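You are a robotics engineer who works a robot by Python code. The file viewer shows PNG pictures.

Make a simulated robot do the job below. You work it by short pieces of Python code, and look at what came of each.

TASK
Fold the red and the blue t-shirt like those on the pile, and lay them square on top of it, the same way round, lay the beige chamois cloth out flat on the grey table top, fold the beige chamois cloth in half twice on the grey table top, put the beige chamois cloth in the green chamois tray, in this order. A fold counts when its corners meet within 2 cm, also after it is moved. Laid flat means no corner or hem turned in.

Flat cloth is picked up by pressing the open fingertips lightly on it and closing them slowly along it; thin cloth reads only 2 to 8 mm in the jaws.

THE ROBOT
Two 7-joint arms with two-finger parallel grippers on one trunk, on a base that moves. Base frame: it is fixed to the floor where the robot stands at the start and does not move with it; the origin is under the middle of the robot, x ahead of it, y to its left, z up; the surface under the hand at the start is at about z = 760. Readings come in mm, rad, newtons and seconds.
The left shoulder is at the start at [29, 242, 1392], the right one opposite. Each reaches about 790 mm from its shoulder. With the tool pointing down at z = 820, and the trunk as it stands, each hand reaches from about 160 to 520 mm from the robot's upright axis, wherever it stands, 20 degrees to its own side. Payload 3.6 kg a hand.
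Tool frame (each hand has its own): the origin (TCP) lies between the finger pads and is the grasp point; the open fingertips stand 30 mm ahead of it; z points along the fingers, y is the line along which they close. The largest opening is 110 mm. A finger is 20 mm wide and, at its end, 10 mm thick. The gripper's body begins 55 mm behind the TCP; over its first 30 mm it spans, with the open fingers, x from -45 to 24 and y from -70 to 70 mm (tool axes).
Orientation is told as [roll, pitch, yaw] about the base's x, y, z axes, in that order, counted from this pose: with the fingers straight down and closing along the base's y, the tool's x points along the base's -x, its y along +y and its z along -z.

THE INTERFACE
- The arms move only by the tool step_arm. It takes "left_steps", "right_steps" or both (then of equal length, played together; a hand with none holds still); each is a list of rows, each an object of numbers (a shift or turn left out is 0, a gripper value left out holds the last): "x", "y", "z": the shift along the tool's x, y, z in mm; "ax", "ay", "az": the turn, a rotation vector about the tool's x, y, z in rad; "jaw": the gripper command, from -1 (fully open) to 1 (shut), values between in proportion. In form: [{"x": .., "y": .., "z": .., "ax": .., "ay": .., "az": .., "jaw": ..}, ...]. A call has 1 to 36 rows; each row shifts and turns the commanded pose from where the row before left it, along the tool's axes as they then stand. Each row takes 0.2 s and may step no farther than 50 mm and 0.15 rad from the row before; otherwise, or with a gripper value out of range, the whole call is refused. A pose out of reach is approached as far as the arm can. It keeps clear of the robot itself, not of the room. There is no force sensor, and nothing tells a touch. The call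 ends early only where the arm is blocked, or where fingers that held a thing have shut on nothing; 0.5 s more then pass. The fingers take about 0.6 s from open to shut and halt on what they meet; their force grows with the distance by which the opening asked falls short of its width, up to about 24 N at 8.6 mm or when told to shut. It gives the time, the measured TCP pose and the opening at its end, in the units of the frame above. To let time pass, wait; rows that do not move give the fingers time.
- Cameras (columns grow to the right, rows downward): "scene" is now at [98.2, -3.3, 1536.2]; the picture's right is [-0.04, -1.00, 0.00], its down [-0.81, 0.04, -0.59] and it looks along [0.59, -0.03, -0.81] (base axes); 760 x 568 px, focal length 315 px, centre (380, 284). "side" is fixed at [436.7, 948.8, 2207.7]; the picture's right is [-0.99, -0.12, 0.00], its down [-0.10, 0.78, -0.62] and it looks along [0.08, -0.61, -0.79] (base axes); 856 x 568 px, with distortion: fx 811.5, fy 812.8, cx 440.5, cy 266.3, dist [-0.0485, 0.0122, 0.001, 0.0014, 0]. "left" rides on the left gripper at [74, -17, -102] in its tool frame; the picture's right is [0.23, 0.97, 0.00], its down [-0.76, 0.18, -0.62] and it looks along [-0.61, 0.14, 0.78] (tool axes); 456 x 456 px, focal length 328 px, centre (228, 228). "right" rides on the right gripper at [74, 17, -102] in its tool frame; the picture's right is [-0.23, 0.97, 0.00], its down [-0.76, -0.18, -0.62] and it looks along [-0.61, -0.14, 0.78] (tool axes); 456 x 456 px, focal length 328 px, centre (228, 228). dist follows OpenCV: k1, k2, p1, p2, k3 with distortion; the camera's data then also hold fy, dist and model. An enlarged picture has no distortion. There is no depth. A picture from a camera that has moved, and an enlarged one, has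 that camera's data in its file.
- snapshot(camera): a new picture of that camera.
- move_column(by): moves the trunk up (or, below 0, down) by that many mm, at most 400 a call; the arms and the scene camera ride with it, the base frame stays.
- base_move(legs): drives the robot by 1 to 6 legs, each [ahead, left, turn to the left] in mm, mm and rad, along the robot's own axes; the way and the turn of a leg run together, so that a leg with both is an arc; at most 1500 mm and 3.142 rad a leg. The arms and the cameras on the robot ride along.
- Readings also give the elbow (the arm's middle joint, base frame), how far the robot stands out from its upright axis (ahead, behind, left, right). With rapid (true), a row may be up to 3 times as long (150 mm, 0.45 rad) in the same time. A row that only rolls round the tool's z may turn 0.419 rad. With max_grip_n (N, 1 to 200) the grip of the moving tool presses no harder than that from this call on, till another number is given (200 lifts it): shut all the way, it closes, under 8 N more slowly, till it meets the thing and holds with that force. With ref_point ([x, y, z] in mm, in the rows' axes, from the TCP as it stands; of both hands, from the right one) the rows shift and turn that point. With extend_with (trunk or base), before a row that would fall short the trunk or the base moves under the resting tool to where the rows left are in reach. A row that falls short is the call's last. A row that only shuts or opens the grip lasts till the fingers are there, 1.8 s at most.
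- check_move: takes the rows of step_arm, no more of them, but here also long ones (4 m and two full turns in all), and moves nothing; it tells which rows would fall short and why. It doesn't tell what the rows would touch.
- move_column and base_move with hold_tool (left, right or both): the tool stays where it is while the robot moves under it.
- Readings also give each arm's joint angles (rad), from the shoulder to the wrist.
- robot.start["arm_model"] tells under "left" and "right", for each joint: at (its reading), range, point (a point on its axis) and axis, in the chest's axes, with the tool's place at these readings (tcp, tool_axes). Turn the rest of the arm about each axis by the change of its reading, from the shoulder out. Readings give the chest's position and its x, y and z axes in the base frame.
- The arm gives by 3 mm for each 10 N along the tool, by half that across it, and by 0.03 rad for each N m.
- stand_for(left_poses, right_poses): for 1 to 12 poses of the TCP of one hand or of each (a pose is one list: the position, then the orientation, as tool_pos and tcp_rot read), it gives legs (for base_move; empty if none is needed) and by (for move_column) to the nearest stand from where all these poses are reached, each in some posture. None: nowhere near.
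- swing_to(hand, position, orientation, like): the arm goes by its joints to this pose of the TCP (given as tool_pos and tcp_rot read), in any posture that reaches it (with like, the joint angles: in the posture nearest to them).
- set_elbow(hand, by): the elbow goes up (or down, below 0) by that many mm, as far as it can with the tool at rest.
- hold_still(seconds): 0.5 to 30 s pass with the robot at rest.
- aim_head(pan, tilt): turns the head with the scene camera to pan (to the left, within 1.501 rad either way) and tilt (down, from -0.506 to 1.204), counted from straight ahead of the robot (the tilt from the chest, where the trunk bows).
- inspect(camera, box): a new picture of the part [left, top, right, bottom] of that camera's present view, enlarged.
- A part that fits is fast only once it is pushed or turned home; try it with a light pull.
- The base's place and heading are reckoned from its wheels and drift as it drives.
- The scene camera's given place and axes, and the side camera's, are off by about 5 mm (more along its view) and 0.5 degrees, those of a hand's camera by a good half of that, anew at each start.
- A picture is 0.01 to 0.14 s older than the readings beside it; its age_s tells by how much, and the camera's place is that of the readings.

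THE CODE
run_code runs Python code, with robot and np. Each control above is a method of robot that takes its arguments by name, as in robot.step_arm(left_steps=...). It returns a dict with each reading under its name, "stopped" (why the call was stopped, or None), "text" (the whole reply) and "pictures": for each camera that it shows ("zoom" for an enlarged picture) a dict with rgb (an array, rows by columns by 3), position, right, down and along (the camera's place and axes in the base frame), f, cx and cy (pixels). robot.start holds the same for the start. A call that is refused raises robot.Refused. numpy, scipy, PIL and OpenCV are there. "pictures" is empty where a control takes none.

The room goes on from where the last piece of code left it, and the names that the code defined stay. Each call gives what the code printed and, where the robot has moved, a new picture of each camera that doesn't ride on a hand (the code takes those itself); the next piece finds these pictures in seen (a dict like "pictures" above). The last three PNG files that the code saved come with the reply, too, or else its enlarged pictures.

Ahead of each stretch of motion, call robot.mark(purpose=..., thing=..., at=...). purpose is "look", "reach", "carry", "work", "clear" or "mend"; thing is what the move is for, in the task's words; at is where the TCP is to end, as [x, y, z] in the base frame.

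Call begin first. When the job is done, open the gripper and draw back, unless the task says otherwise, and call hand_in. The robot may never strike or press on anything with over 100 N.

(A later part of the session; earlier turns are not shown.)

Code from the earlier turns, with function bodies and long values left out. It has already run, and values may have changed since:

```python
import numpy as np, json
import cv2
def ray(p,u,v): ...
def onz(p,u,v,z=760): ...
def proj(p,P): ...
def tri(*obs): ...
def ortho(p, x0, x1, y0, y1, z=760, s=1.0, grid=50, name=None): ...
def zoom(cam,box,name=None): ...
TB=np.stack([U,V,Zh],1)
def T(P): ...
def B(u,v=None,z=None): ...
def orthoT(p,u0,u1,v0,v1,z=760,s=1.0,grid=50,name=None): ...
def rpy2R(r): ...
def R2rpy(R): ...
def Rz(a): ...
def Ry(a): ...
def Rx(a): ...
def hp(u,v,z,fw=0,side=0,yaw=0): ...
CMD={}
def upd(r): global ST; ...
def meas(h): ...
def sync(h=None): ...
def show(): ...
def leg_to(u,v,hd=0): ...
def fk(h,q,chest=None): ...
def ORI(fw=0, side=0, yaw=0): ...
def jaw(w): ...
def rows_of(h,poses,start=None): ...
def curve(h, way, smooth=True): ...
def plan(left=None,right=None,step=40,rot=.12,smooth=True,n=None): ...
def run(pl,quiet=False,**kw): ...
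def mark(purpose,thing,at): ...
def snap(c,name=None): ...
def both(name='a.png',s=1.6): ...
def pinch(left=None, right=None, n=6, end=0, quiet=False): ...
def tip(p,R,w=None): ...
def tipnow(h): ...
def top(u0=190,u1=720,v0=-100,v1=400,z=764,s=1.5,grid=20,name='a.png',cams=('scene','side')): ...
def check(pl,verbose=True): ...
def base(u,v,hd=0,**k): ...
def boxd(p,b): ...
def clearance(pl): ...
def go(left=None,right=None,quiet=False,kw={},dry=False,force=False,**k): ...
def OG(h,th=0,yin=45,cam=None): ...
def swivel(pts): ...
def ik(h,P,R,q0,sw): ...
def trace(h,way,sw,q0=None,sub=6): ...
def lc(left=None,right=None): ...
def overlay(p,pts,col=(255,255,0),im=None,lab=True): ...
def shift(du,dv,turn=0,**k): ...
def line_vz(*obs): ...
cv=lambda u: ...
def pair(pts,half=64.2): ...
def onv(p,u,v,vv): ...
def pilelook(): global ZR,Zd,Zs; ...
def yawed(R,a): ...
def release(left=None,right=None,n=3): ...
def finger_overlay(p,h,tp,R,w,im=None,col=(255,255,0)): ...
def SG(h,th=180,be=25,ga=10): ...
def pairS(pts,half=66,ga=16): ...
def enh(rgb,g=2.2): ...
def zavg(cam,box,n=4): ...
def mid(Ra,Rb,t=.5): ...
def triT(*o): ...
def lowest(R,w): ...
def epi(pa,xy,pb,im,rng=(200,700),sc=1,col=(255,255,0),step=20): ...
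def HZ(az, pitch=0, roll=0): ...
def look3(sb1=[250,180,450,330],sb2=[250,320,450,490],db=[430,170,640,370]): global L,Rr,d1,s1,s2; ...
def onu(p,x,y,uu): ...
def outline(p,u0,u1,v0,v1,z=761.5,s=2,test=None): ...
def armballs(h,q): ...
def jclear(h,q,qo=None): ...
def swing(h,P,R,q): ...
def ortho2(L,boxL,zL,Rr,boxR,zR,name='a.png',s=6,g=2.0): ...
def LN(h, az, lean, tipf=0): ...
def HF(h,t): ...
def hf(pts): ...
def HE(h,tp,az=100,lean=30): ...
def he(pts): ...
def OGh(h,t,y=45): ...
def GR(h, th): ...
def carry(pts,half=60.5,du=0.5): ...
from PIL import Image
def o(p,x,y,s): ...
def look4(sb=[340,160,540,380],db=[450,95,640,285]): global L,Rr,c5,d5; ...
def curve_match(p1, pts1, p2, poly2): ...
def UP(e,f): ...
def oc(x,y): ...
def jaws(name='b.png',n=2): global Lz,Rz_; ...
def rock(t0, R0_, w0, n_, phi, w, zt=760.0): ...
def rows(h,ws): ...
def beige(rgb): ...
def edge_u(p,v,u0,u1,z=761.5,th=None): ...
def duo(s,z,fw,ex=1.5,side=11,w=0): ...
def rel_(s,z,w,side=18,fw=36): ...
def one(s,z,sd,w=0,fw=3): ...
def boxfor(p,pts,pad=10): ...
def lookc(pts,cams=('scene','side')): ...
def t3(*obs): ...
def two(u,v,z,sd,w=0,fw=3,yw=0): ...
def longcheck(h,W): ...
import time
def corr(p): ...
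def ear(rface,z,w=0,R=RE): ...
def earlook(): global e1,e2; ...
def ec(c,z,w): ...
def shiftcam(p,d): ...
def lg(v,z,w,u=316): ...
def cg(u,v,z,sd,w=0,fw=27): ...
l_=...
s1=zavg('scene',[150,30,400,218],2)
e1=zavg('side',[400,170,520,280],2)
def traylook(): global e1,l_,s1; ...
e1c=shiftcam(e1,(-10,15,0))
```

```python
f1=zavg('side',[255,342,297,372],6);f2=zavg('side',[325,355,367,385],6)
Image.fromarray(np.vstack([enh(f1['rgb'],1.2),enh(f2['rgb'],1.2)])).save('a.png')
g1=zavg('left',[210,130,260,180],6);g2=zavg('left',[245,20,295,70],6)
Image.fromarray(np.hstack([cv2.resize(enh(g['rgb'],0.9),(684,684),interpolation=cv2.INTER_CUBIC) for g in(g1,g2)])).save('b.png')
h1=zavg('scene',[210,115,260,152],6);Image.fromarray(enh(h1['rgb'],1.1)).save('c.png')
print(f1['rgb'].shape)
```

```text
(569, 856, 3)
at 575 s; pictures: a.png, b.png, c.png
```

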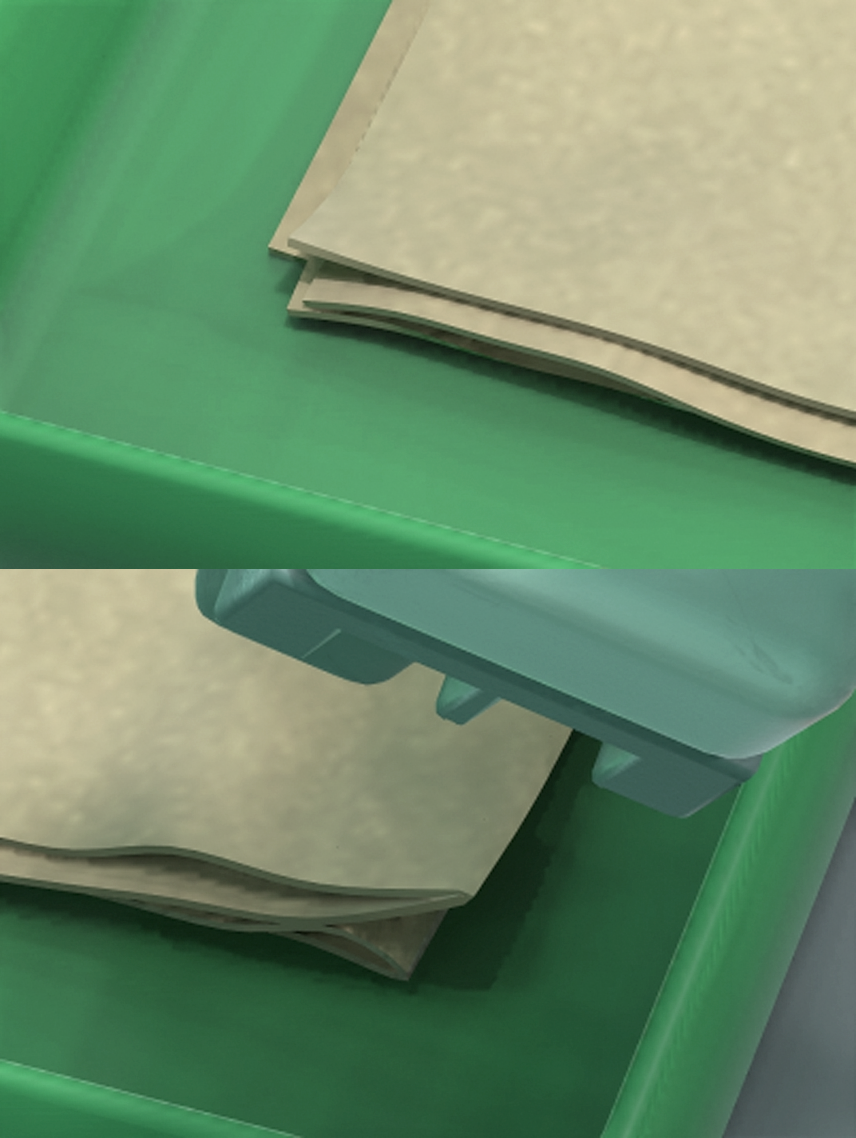

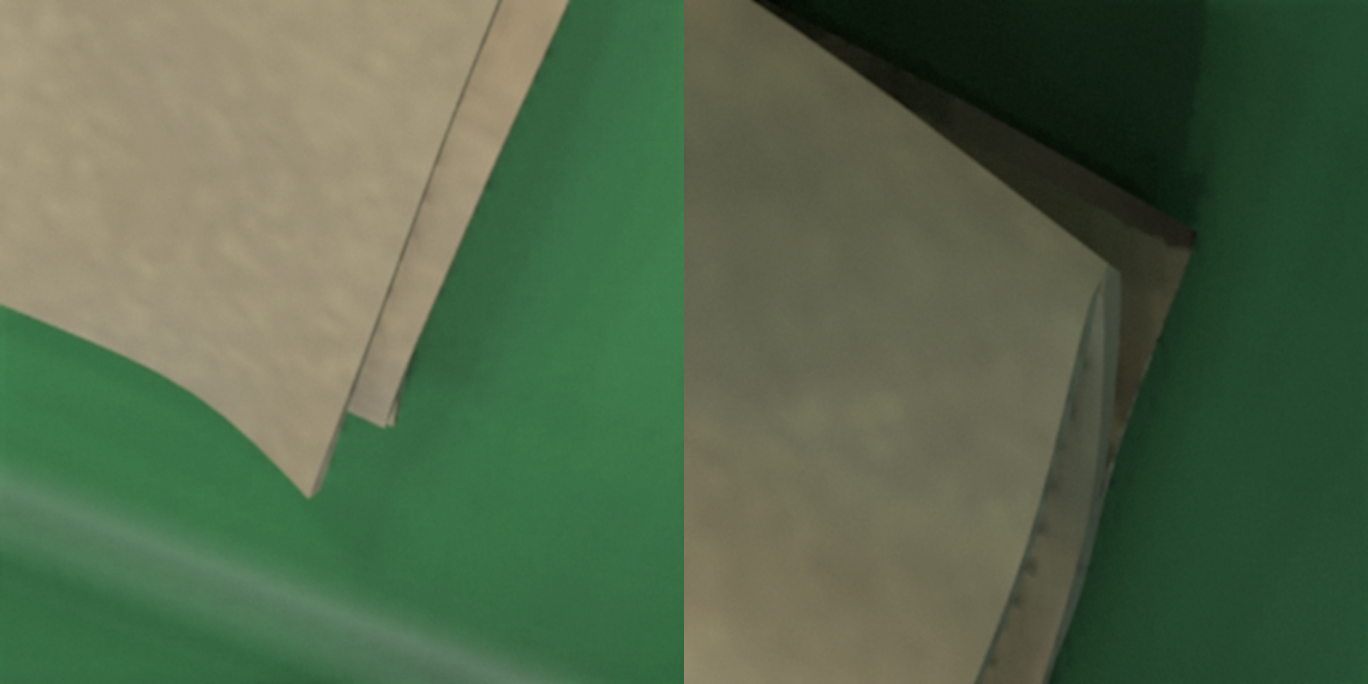

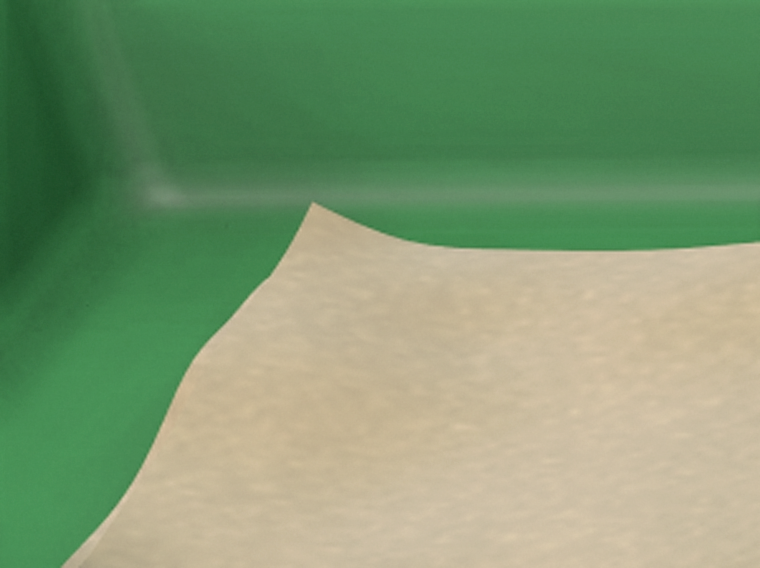

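```python
zf=1122
dS=onz(g1,394/1.5,425/1.5,zf+3.5)-onz(f1,288,313,zf+3.5);print(dS@TB)
f1c=corr(f1)
L1=triT(o(f1c,289,241,1),o(g1,311,497,1.5));L2=triT(o(f1c,304,303,1),o(g1,387,426,1.5));L3=T(onz(f1c,288,313,zf+3.5));L4=T(onz(f1c,269,249,zf+1))
print(L1,L2,L3,L4)
Ls=[L1[0],L2[0],L3,L4];print(np.round([[np.linalg.norm(a_-b_) for a_ in Ls] for b_ in Ls],1))
dS=onz(g2,(1196-684)/1.5,233/1.5,zf+1.5)-onz(f2,408,978-569,zf+1.5);print(dS@TB)
f2c=corr(f2)
U=triT(o(f2c,469,897-569,1),o(g2,1113-684,266,1.5));Lo=T(onz(f2c,408,978-569,zf+1.5));print(U,Lo,np.linalg.norm(U[0]-Lo))
```

```text
[-13.21791516  20.99921283   0.        ]
(array([ 718.9,  450.1, 1134.2]), [0.0, 0.0]) (array([ 717. ,  453.3, 1127.4]), [0.1, 0.1]) [ 719.   453.8 1125.5] [ 725.1  445.7 1123. ]
[[ 0.   7.8  9.5 13.5]
 [ 7.8  0.   2.8 11.9]
 [ 9.5  2.8  0.  10.4]
 [13.5 11.9 10.4  0. ]]
[-13.87711048  18.71041637   0.        ]
(array([ 582.3,  447.3, 1138.8]), [0.1, 0.1]) [ 589.4  450.  1123.5] 17.081861725233548
at 575 s; pictures: none, as the robot has not moved
```

```python
upd(robot.hold_still(seconds=2.5))
f2b=zavg('side',[325,355,367,385],6);g2b=zavg('left',[245,20,295,70],6)
Image.fromarray(np.hstack([cv2.resize(enh(f2b['rgb'],1.2),(856,569)),cv2.resize(enh(g2b['rgb'],1.3),(569,569),interpolation=cv2.INTER_CUBIC)])).save('a.png')
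for A_,B_ in((f2,f2b),(g2,g2b)):
    ga=cv2.cvtColor(A_['rgb'],cv2.COLOR_RGB2GRAY);gb=cv2.cvtColor(B_['rgb'],cv2.COLOR_RGB2GRAY)
    x,y=((469,328) if A_ is f2 else (286,177))
    tpl=ga[y-25:y+25,x-40:x+15];res=cv2.matchTemplate(gb,tpl,cv2.TM_CCOEFF_NORMED);_,mx,_,loc=cv2.minMaxLoc(res);print(mx,loc[0]-(x-40),loc[1]-(y-25))
p1=zavg('side',[505,150,645,265],3);Image.fromarray(enh(p1['rgb'],1.3)).save('b.png')
p2=zavg('scene',[570,340,760,490],3);Image.fromarray(enh(p2['rgb'],1.3)).save('c.png')
```

```text
0.9991684556007385 0 0
0.9958051443099976 3 0
at 577 s; pictures: scene, side, a.png, b.png, c.png
```

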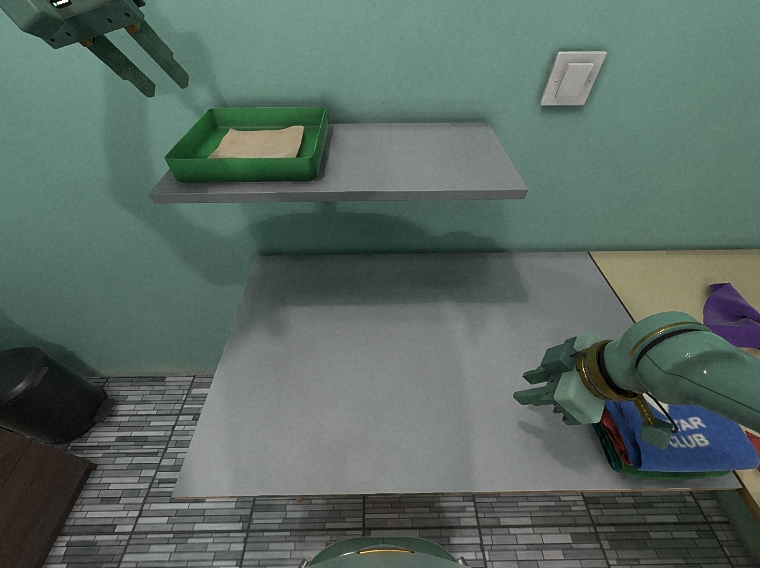

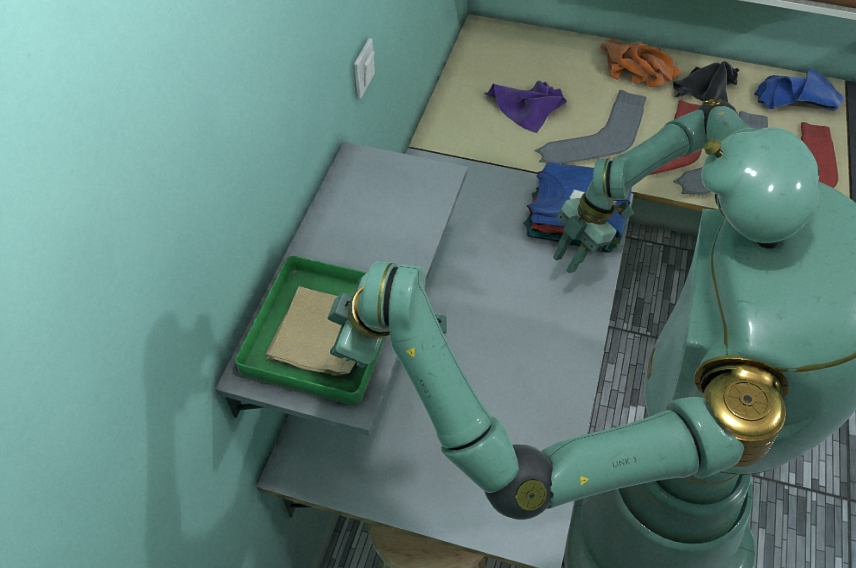

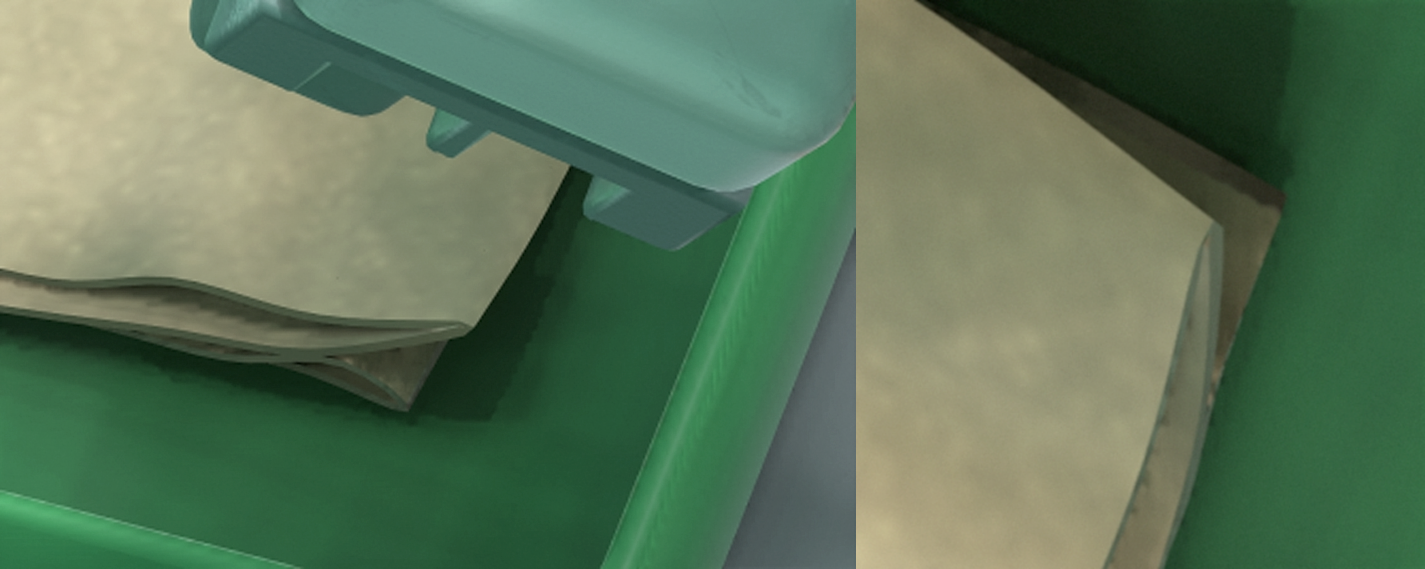

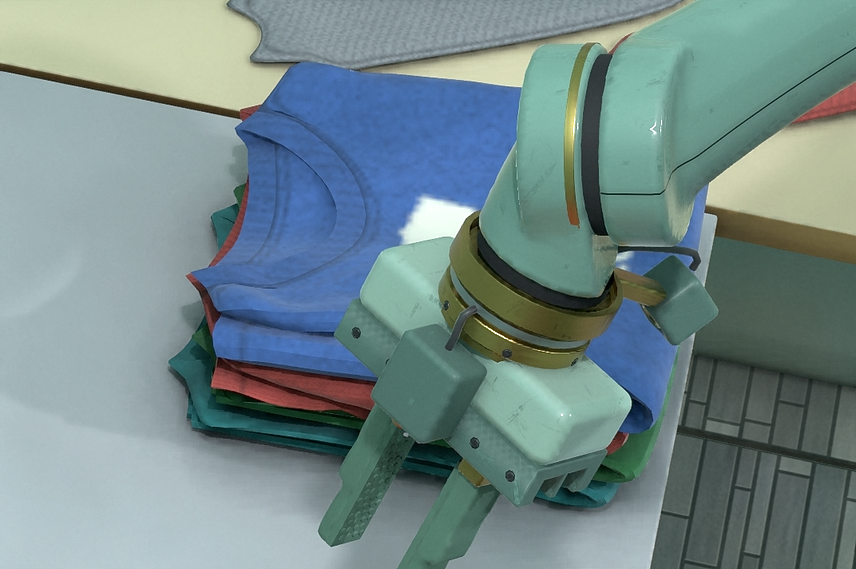

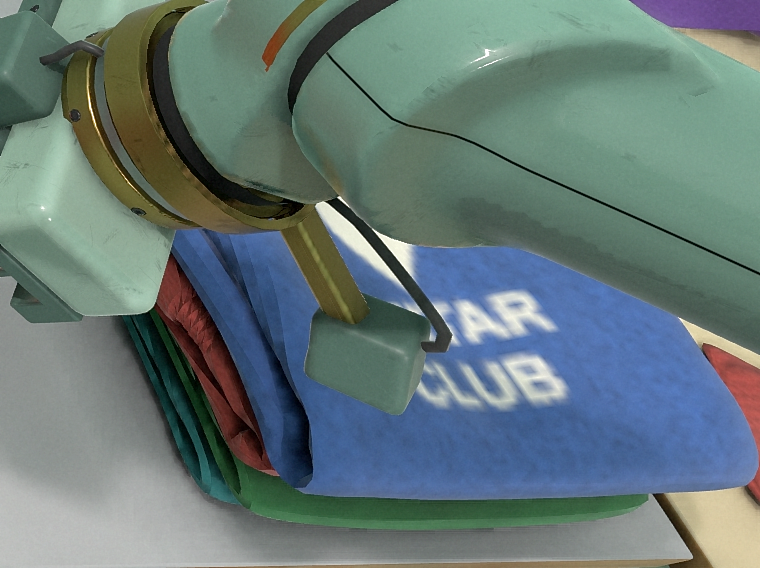

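```python
mark('clear','green chamois tray',(420,440,1235))
pR,RR=CMD['right']
go(left=[cg(500,445,1240,10,80),cg(430,440,1210,8,110)],right=[(tuple(T(pR)+[-6,4,10]),RR,75),(tuple(T(pR)+[-12,8,20]),RR,110)],step=24)
e1=zavg('side',[215,245,425,410],2);Image.fromarray(enh(e1['rgb'],1.2)).save('a.png')
```

```text
left tcp [ 415.9  443.9 1237.1] cmd [ 416.4  443.7 1236.5] open 109.5 elbow [ 211.   668.5 1233. ] q [1.609, 1.038, -0.817, 2.103, 2.391, -2.313, 1.874]
right tcp [306.2 -55.2 936.1] cmd [306.  -55.7 936.2] open 109.9 elbow [  95.  -352.6 1093. ] q [0.335, 1.154, -0.607, 2.48, 1.415, -1.524, 0.583]
t 579.2 stopped None base [-26.6 166.1] 0.17 chest [  17.4  167.  1228.5]
at 579 s; pictures: scene, side, a.png
```

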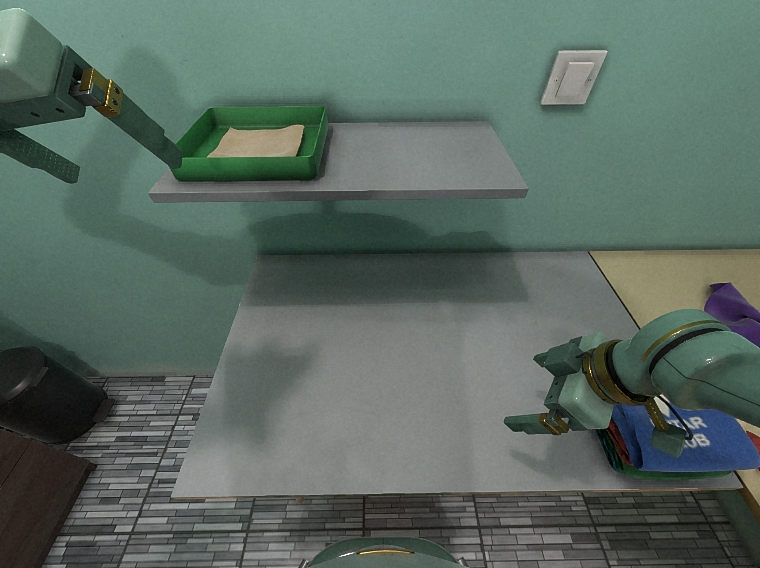

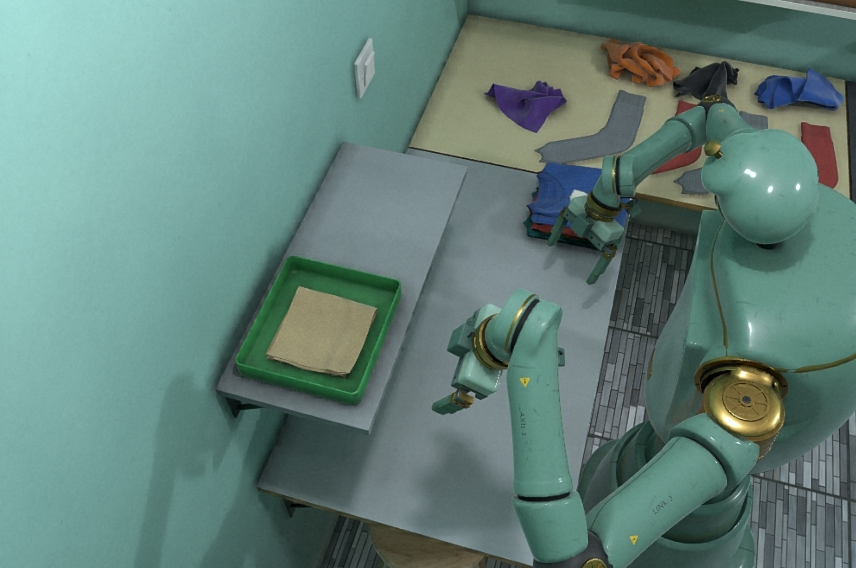

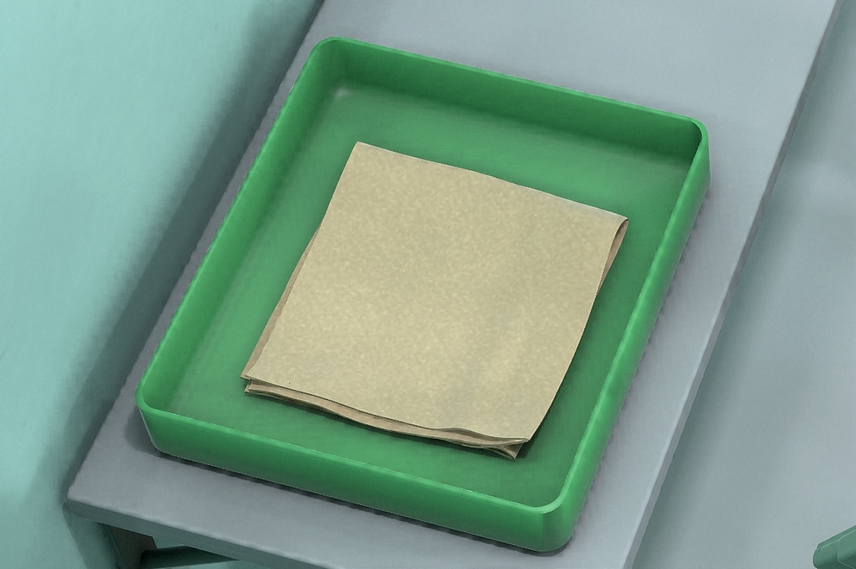

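Request:
hand_in()

```text
Handed in.
```

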